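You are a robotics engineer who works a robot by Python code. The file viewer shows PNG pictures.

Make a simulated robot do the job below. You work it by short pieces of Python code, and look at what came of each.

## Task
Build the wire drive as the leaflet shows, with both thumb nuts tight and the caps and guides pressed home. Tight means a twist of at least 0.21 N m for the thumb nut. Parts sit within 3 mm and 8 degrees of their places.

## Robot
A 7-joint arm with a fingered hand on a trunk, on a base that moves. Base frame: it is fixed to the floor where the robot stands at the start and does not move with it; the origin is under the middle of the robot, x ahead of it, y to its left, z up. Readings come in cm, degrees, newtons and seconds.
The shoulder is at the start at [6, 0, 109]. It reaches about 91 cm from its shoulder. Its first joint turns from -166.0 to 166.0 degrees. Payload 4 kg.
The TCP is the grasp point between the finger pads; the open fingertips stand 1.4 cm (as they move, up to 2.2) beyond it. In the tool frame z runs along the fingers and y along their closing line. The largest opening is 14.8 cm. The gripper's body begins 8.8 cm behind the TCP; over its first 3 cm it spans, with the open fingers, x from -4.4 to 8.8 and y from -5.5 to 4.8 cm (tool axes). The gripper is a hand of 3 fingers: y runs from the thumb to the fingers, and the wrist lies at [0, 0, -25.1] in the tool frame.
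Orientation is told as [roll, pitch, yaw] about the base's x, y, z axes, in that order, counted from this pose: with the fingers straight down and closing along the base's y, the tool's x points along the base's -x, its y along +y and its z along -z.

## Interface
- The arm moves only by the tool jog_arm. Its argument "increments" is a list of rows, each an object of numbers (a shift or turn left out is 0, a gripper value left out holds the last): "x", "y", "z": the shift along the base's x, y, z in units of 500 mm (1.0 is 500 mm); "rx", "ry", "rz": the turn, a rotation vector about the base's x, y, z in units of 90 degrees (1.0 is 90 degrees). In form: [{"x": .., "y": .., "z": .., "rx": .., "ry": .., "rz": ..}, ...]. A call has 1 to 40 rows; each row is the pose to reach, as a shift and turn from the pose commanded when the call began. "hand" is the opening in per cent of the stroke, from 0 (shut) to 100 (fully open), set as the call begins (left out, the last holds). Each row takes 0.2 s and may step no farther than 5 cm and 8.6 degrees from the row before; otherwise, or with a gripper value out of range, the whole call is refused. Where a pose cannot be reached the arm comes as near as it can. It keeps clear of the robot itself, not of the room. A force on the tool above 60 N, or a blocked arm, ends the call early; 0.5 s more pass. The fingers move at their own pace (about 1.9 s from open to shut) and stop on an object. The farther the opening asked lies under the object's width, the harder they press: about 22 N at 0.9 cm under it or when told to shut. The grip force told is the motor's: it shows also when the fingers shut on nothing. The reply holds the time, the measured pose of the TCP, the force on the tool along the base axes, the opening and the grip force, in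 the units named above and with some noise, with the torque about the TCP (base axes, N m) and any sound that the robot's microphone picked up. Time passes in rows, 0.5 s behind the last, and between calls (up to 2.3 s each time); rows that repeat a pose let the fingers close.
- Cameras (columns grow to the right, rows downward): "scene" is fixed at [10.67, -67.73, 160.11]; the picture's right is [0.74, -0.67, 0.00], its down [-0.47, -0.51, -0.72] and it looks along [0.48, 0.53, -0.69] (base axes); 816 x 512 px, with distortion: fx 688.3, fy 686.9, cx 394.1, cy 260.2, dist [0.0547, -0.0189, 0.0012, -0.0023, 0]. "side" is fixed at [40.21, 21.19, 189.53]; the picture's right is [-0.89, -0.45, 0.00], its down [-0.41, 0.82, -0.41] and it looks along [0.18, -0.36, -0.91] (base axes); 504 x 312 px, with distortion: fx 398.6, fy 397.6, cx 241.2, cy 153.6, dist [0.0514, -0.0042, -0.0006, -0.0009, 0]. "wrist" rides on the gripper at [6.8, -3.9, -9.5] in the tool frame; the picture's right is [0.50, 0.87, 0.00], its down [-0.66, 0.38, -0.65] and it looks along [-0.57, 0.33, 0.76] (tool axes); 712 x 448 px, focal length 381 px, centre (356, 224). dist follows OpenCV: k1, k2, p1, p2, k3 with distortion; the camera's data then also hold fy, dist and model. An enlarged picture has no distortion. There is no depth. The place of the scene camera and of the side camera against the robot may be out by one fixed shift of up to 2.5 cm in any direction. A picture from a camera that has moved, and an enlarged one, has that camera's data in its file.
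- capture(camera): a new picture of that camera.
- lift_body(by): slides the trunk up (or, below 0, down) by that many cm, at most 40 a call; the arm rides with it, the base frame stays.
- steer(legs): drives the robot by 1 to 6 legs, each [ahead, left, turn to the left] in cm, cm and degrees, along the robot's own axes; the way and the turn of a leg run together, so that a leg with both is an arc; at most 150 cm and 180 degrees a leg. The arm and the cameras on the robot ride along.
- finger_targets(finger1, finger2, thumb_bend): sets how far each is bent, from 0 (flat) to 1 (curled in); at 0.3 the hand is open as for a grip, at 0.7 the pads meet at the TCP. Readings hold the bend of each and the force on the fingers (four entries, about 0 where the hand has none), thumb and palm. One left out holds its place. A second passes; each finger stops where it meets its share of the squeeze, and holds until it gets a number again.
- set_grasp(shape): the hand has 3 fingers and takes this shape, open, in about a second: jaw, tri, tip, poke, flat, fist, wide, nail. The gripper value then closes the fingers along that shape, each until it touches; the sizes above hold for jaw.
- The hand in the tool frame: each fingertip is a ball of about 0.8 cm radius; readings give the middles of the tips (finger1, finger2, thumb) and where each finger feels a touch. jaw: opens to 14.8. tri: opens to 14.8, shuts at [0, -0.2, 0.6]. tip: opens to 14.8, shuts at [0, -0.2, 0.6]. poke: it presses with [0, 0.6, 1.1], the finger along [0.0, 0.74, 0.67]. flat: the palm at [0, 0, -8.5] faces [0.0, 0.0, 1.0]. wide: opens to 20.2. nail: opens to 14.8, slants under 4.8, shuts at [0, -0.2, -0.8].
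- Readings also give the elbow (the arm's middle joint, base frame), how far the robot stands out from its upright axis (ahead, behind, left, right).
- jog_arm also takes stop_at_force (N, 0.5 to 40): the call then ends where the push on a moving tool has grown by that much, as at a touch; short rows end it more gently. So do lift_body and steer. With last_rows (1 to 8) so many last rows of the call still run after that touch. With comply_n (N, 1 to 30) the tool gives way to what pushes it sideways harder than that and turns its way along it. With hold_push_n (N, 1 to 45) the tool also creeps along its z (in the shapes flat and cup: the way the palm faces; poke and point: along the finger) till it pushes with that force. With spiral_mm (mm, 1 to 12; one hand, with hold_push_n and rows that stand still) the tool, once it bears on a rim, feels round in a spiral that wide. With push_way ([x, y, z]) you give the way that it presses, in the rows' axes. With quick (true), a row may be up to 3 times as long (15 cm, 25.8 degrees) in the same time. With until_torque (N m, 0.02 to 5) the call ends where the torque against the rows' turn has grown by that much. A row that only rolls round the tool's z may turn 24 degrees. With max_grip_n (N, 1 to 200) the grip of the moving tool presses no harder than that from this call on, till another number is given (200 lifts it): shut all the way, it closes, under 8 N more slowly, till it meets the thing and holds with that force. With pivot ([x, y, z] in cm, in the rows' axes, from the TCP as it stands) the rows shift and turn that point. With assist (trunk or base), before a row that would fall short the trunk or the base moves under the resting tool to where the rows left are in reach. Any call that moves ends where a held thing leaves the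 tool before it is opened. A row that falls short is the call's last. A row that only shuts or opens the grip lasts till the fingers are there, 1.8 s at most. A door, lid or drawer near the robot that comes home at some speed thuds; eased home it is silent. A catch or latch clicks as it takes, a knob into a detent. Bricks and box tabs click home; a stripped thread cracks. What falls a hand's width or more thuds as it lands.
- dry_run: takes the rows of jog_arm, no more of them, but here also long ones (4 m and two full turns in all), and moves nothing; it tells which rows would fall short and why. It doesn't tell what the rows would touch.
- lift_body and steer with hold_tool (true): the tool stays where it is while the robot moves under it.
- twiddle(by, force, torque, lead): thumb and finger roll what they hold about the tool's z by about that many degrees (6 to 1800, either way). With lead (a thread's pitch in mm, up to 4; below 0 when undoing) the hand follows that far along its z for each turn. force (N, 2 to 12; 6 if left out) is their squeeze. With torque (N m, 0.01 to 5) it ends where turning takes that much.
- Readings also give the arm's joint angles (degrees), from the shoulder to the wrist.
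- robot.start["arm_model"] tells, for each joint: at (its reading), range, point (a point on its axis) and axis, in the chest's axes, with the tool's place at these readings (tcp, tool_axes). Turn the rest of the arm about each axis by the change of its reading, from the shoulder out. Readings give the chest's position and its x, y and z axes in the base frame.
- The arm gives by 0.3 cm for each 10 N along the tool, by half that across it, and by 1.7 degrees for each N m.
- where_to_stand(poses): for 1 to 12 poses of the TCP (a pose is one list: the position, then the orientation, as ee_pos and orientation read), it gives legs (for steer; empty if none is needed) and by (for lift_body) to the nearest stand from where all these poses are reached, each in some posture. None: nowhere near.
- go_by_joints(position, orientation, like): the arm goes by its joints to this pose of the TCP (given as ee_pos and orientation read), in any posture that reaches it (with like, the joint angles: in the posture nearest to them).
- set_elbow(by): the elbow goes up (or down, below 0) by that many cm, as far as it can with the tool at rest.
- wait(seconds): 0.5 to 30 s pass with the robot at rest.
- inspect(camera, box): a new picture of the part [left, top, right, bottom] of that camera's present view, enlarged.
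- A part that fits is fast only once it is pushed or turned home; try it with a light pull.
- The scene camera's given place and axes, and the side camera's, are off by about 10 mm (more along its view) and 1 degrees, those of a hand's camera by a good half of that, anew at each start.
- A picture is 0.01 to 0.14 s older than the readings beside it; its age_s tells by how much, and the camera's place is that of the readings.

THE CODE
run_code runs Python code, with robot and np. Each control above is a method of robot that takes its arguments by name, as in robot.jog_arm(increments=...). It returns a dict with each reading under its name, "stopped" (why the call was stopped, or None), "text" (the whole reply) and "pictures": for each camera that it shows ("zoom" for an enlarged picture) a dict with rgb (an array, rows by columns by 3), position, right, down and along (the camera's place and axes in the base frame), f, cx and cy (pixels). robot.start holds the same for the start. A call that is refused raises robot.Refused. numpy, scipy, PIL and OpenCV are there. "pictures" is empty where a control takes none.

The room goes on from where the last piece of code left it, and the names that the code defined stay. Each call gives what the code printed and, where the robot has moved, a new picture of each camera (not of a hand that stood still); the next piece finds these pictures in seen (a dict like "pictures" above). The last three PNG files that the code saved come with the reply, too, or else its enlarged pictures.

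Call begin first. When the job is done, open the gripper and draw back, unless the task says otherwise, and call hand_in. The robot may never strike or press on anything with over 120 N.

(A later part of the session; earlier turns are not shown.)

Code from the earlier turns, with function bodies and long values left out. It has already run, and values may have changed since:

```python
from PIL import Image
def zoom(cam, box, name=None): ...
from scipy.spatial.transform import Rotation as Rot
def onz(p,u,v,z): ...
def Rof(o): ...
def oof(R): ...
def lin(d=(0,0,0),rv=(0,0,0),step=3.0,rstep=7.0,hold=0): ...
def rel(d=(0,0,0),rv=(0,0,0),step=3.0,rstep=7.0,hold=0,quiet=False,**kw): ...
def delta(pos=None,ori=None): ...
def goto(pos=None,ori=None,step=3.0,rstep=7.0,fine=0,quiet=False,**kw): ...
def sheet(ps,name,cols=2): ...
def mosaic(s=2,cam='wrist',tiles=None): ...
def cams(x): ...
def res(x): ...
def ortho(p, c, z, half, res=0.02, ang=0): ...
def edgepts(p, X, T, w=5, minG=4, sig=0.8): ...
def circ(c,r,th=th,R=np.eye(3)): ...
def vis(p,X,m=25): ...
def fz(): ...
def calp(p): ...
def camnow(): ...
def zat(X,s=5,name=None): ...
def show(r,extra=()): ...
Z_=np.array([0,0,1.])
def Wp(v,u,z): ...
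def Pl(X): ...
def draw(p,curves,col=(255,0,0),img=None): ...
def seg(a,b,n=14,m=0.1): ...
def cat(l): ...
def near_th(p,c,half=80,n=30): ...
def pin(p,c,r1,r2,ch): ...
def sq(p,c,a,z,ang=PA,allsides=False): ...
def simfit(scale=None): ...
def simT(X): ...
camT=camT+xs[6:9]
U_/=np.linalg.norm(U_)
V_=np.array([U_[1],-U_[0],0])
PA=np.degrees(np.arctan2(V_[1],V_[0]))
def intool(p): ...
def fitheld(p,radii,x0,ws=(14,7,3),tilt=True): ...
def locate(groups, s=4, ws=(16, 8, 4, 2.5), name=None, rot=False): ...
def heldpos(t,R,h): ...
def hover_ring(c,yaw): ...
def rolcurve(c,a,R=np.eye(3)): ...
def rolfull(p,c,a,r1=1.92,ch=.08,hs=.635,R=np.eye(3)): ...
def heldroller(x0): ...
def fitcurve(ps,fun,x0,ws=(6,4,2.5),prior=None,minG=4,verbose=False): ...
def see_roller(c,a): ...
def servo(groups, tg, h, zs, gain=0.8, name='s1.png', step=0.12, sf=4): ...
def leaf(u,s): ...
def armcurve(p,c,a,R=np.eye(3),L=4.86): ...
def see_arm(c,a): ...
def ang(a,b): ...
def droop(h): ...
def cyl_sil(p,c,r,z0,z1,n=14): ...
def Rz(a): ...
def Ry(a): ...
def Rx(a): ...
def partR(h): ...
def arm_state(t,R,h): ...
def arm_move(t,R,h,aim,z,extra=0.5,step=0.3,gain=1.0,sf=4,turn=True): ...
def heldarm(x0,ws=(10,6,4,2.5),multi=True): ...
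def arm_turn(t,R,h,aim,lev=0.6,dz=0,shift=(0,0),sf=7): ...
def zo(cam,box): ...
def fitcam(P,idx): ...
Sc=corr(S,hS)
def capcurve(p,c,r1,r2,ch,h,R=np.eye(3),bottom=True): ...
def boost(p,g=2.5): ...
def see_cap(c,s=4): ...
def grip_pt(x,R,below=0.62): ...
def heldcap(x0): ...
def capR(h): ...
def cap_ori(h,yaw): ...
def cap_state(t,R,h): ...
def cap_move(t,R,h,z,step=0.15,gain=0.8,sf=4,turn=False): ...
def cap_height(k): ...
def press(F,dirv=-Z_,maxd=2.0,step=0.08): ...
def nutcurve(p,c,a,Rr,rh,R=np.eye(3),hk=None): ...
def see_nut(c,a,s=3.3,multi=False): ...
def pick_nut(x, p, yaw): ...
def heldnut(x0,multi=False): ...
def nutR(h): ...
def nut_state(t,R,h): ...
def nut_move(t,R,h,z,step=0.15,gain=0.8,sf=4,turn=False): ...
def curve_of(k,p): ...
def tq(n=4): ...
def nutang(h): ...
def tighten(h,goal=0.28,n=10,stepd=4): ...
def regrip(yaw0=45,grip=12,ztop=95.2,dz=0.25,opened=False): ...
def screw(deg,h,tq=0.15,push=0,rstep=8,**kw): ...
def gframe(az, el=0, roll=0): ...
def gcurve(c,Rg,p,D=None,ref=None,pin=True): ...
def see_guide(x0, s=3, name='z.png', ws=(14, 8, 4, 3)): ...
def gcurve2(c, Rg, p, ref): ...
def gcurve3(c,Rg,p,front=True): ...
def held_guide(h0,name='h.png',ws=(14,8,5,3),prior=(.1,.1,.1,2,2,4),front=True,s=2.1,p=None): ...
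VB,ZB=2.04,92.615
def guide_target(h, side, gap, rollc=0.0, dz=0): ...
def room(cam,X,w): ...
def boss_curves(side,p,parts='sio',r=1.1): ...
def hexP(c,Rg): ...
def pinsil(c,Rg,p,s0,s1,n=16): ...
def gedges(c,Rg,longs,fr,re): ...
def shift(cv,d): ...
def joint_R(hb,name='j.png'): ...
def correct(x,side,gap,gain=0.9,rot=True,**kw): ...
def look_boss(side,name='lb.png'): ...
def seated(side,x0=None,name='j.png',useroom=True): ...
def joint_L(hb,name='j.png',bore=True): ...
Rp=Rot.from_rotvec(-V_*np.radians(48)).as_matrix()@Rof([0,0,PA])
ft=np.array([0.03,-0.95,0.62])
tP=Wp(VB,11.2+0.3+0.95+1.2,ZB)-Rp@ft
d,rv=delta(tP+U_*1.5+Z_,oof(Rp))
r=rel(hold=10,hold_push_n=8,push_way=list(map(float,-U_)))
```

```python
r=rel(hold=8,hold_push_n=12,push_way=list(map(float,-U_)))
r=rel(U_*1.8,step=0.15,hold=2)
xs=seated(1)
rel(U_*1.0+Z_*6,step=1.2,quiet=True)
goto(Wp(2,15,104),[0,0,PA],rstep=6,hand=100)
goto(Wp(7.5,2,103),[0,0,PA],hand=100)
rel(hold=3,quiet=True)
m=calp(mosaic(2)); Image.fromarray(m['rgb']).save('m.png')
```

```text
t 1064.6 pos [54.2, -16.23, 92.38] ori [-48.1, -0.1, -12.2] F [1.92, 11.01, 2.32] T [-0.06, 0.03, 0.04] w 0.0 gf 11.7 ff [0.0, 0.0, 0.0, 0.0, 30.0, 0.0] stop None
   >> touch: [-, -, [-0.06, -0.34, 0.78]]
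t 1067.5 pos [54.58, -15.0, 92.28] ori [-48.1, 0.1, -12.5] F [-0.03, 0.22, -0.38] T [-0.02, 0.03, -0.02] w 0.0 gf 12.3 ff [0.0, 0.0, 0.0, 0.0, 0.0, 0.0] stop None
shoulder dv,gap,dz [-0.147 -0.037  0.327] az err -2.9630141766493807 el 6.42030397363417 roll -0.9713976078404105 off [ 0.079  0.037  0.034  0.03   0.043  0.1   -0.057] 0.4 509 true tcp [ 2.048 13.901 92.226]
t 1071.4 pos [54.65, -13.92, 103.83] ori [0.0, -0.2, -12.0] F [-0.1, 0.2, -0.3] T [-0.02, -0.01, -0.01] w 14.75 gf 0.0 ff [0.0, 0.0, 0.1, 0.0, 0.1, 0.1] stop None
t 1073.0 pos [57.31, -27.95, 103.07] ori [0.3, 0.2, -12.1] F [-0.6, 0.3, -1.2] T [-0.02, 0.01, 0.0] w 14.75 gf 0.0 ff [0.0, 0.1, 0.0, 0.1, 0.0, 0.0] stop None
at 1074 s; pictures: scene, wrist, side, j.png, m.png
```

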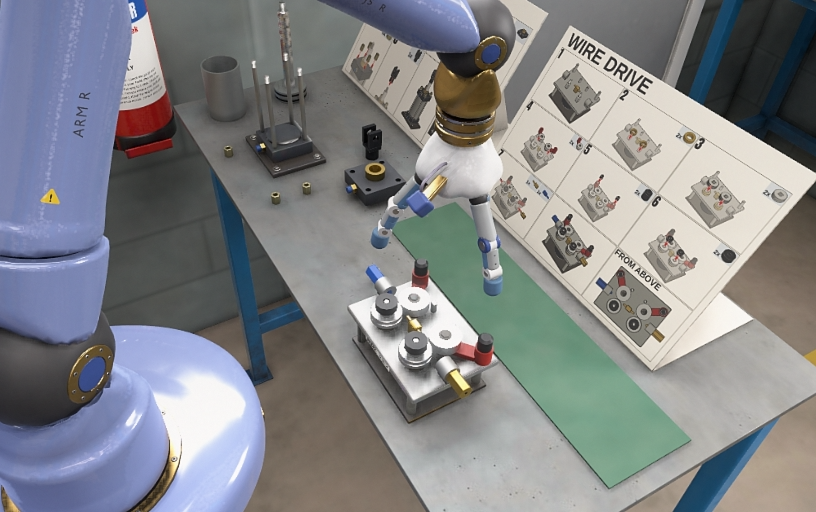

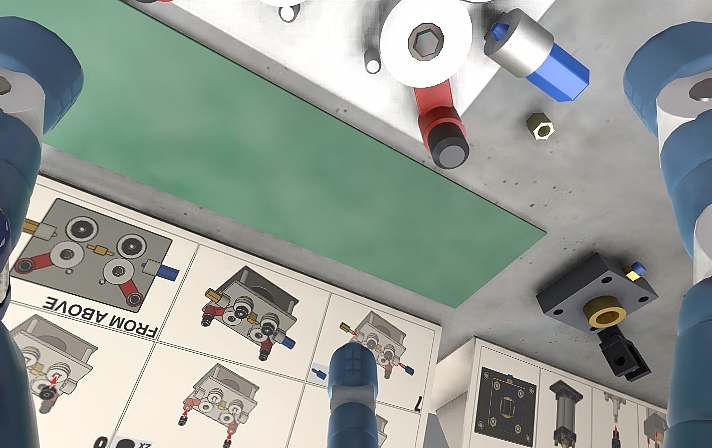

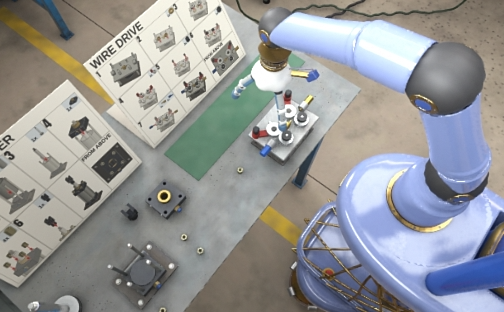

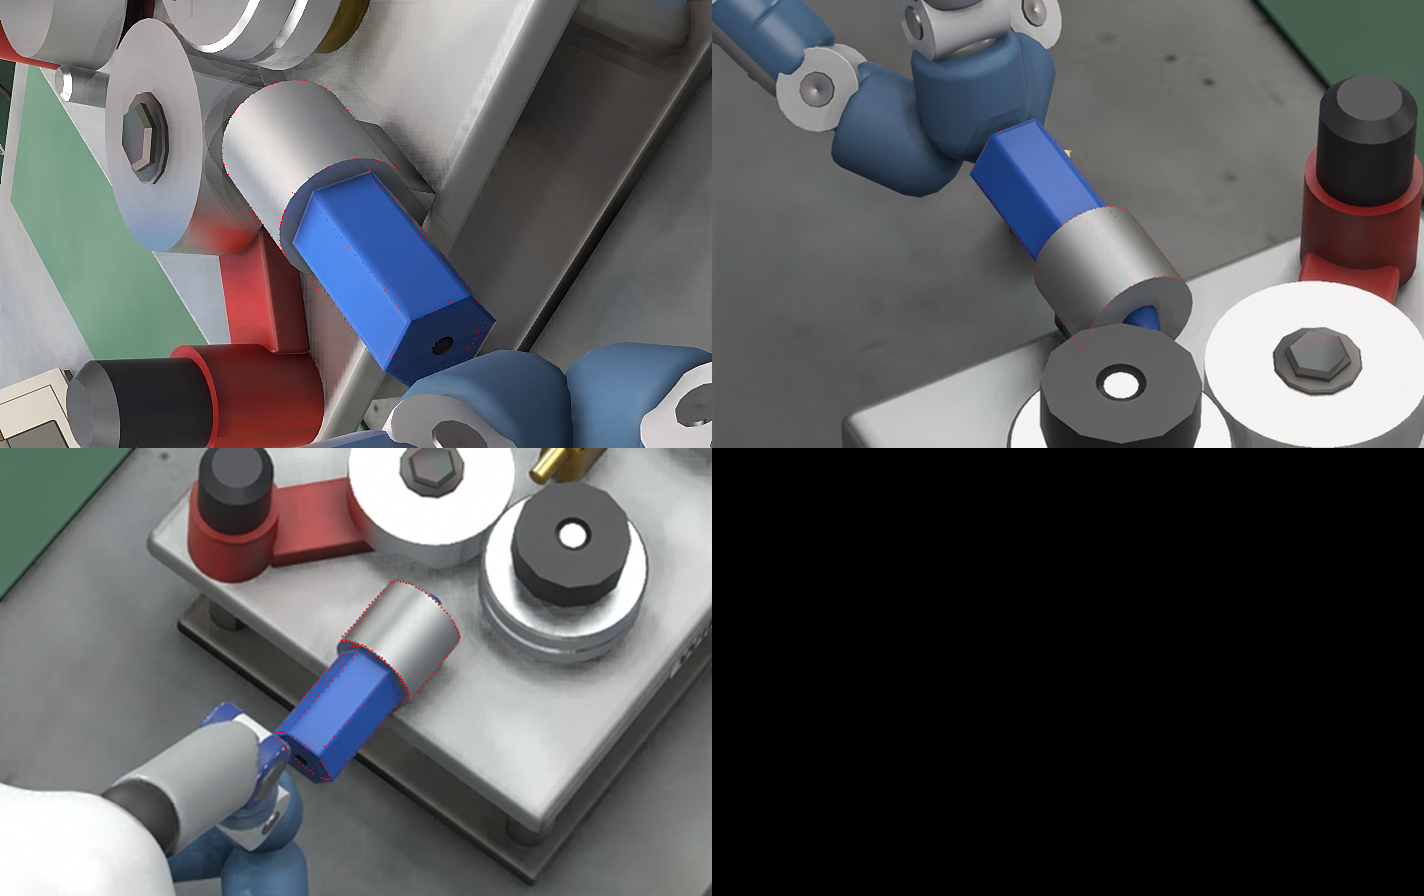

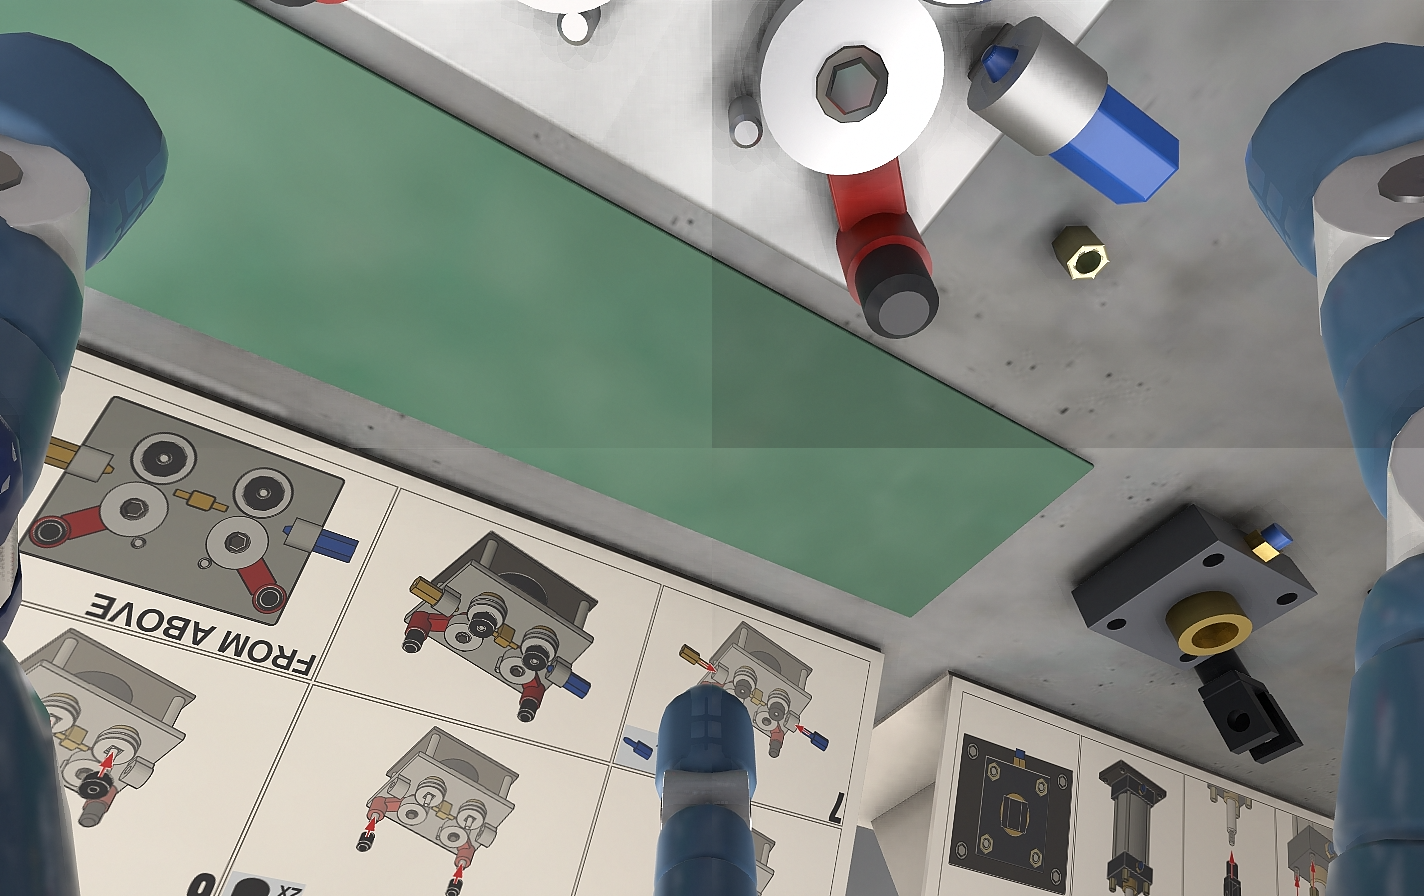

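```python
lf=zoom('wrist',[0,180,200,330]); 
views={}
for side in (1,-1):
    vs=[]
    for (v,u,z,yaw) in ((3.5,side*9.0+3.9,100.5,PA),(5.5,side*9-3.5,100.5,PA-90)):
        goto(Wp(v,u,z+2),[0,0,yaw],quiet=True); goto(Wp(v,u,z),[0,0,yaw],quiet=True); rel(hold=3,quiet=True)
        vs.append(zat(Wp(VB,side*8.8,ZB),2.6))
    views[side]=vs
sheet(views[1]+views[-1],'v.png')
```

```text
at 1091 s; pictures: scene, wrist, side, v.png
```

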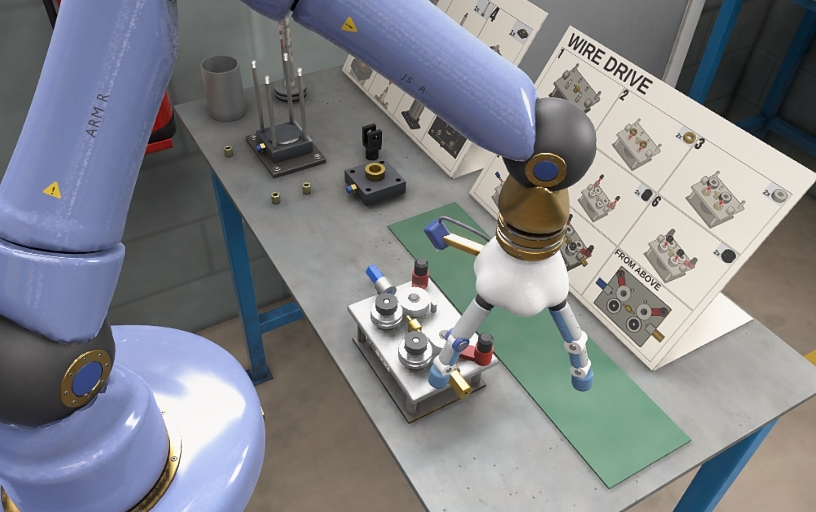

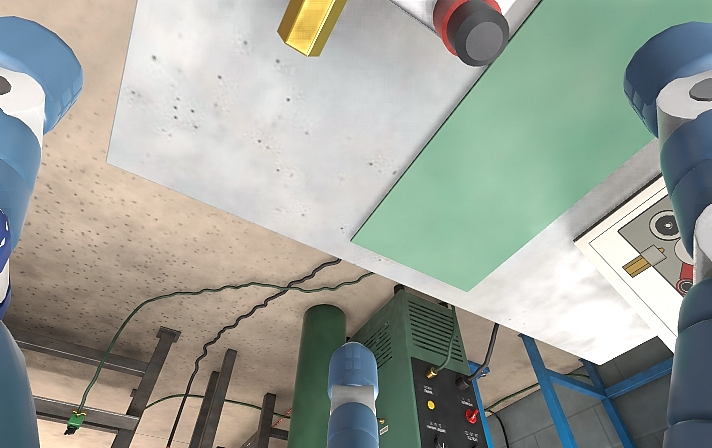

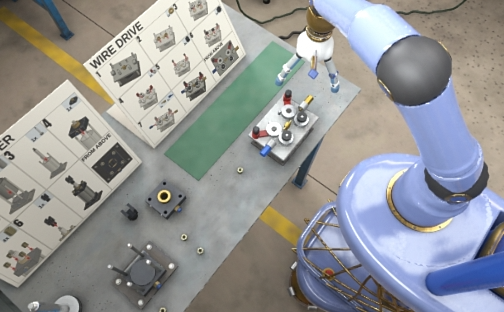

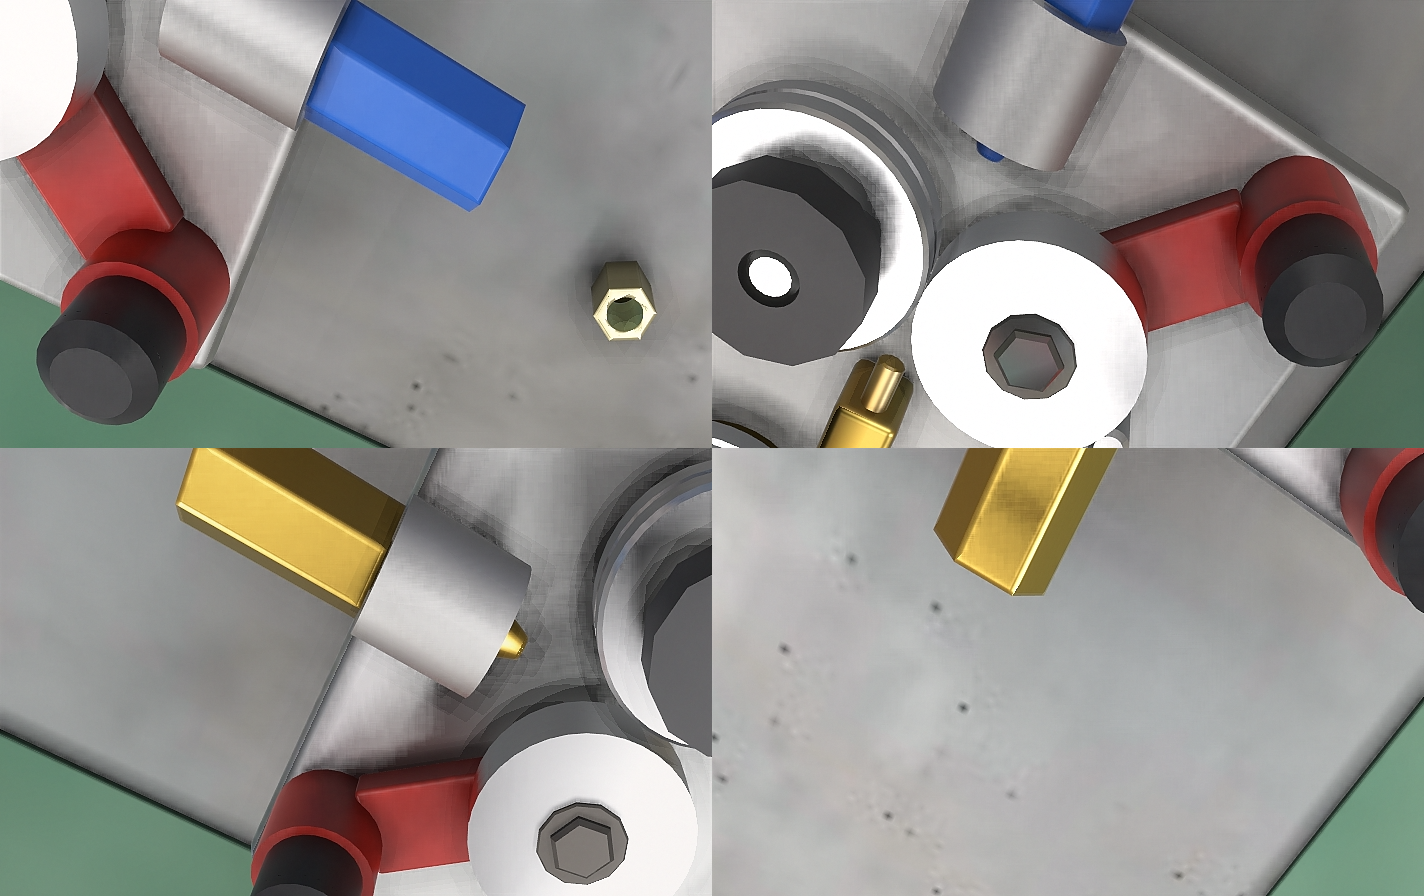

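```python
goto(Wp(2,-8,106),[0,0,PA-45],quiet=True)
goto(Wp(-3,0,108),[0,0,PA-30],quiet=True); rel(hold=3,quiet=True)
pa=zat(Wp(2.5,0,92),1.7)
goto(Wp(2,-22,112),[0,0,PA-30]); rel(hold=3,quiet=True)
ps=room('scene',Wp(2.5,0,91),250); pl=zoom('scene',[520,205,720,350]); pd=room('side',Wp(2.5,0,91),130)
sheet([np.array(Image.fromarray(p['rgb']).resize((712,448))) for p in (pa,pd,ps,pl)],'fin.png')
# ideal guide outlines over the edge-on views
ims=[]
for side in (1,-1):
    p=views[side][0]; cb=boss_curves(side,p); x,e,n=fitcurve([p],lambda x,p:shift(cb,x),np.zeros(3),ws=(10,6,3),prior=[.1,.1,.03])
    c=Wp(VB,side*8.4,ZB)+x; G=gframe(PA-90*side); ims.append(draw(p,[cb[0]+x,gcurve(c,G,p,pin=False)[0]]))
sheet(ims,'id.png')
```

```text
t 1096.6 pos [46.74, -50.43, 111.94] ori [0.2, 0.6, -42.1] F [0.4, -0.6, 0.1] T [0.0, -0.01, 0.01] w 14.75 gf 0.1 ff [0.0, 0.0, 0.0, 0.0, 0.0, 0.0] stop None
at 1098 s; pictures: scene, wrist, side, fin.png, id.png
```

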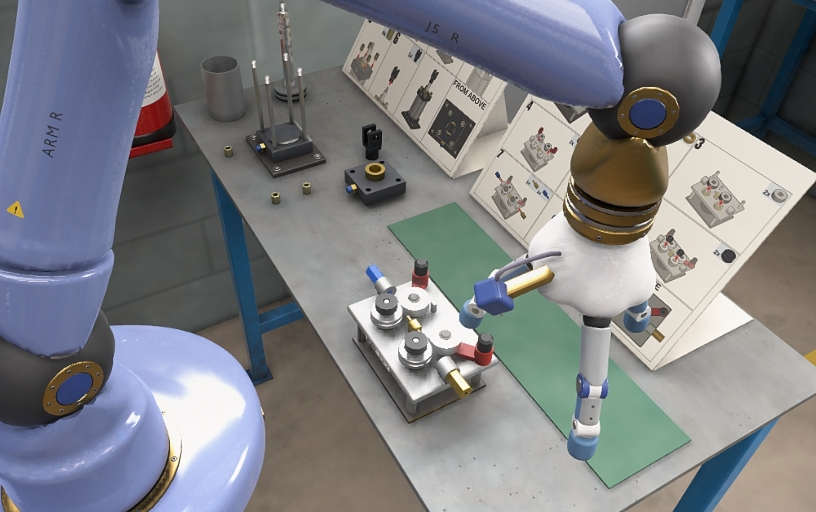

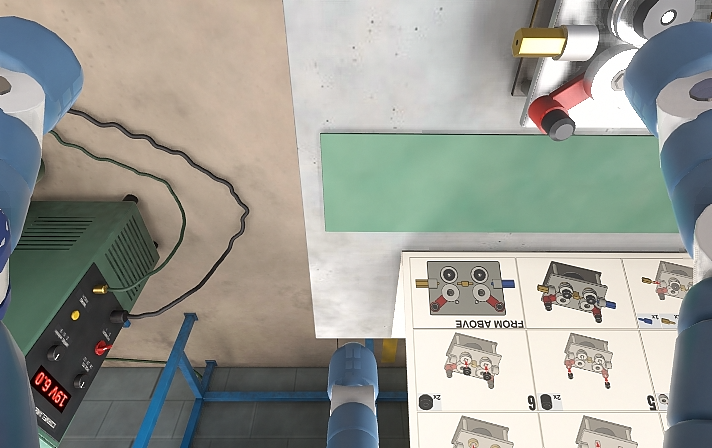

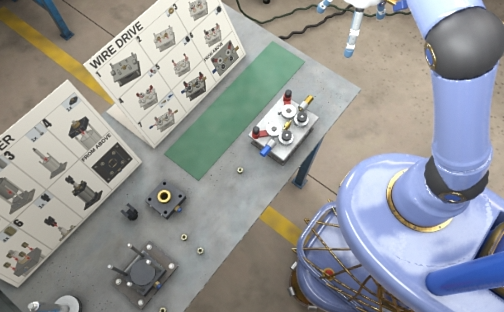

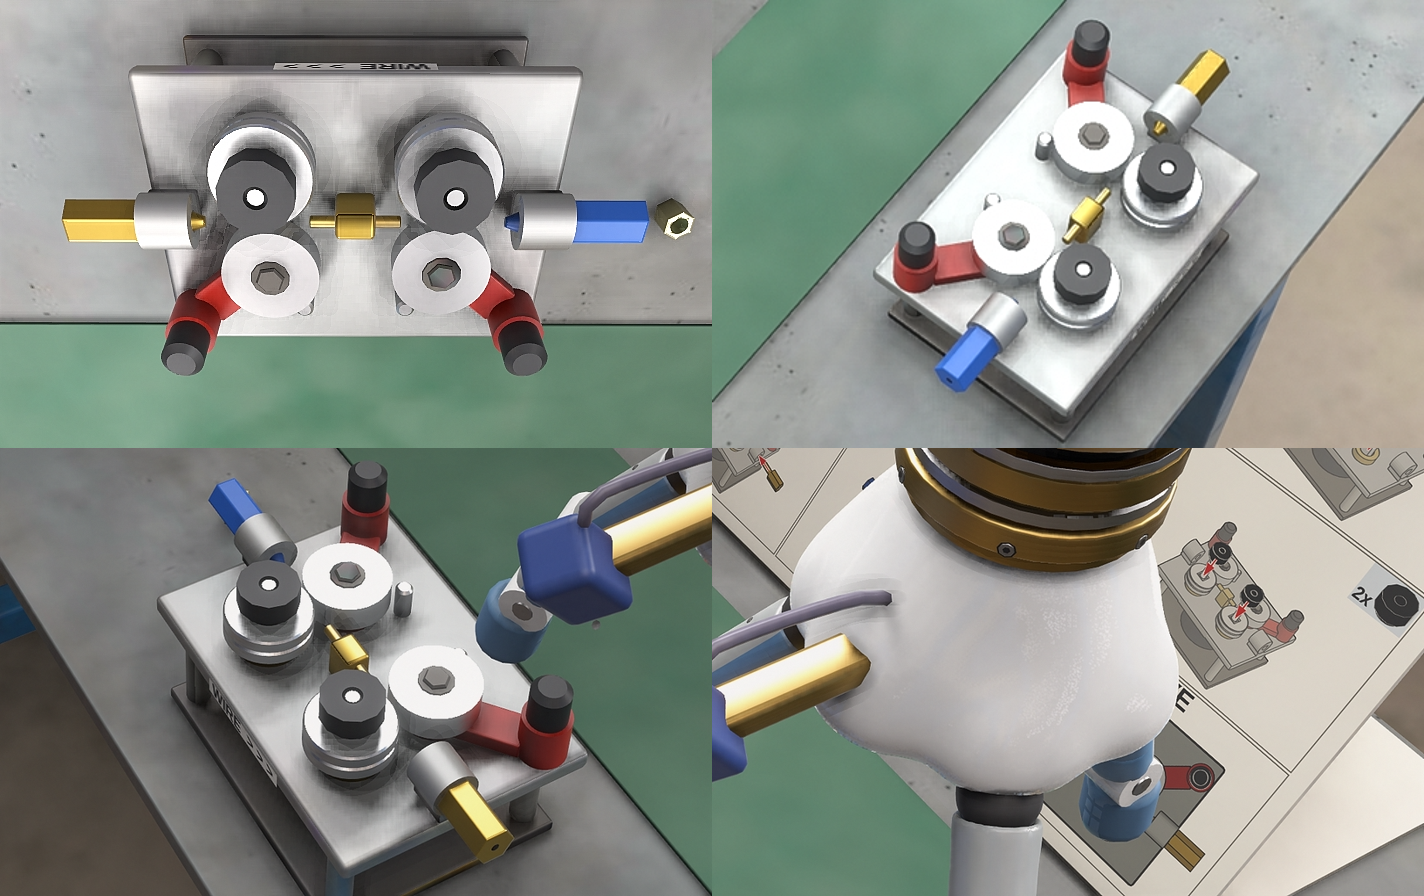

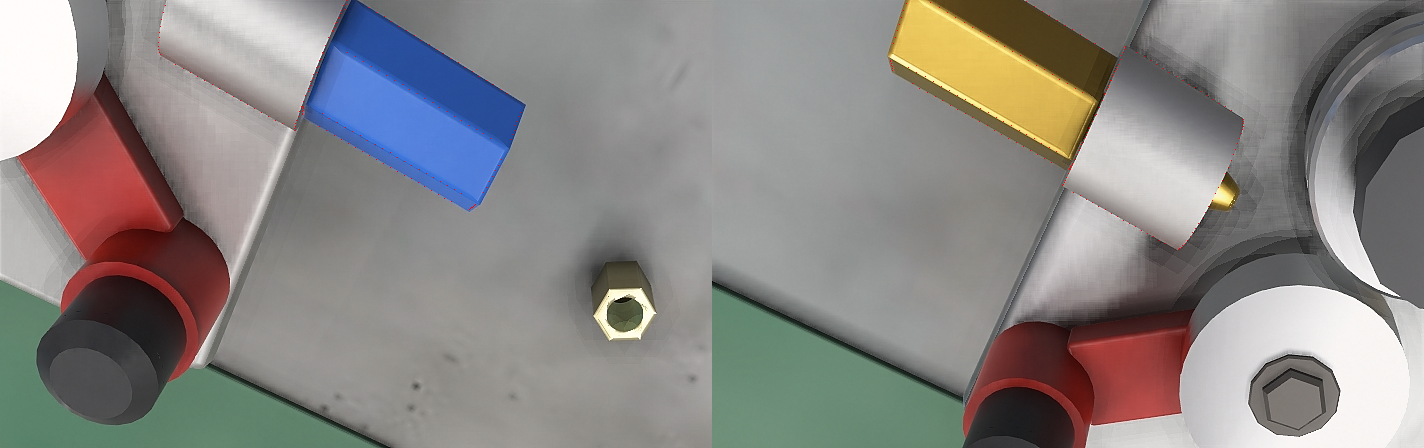

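Request:
hand_in()

```text
Handed in.
```

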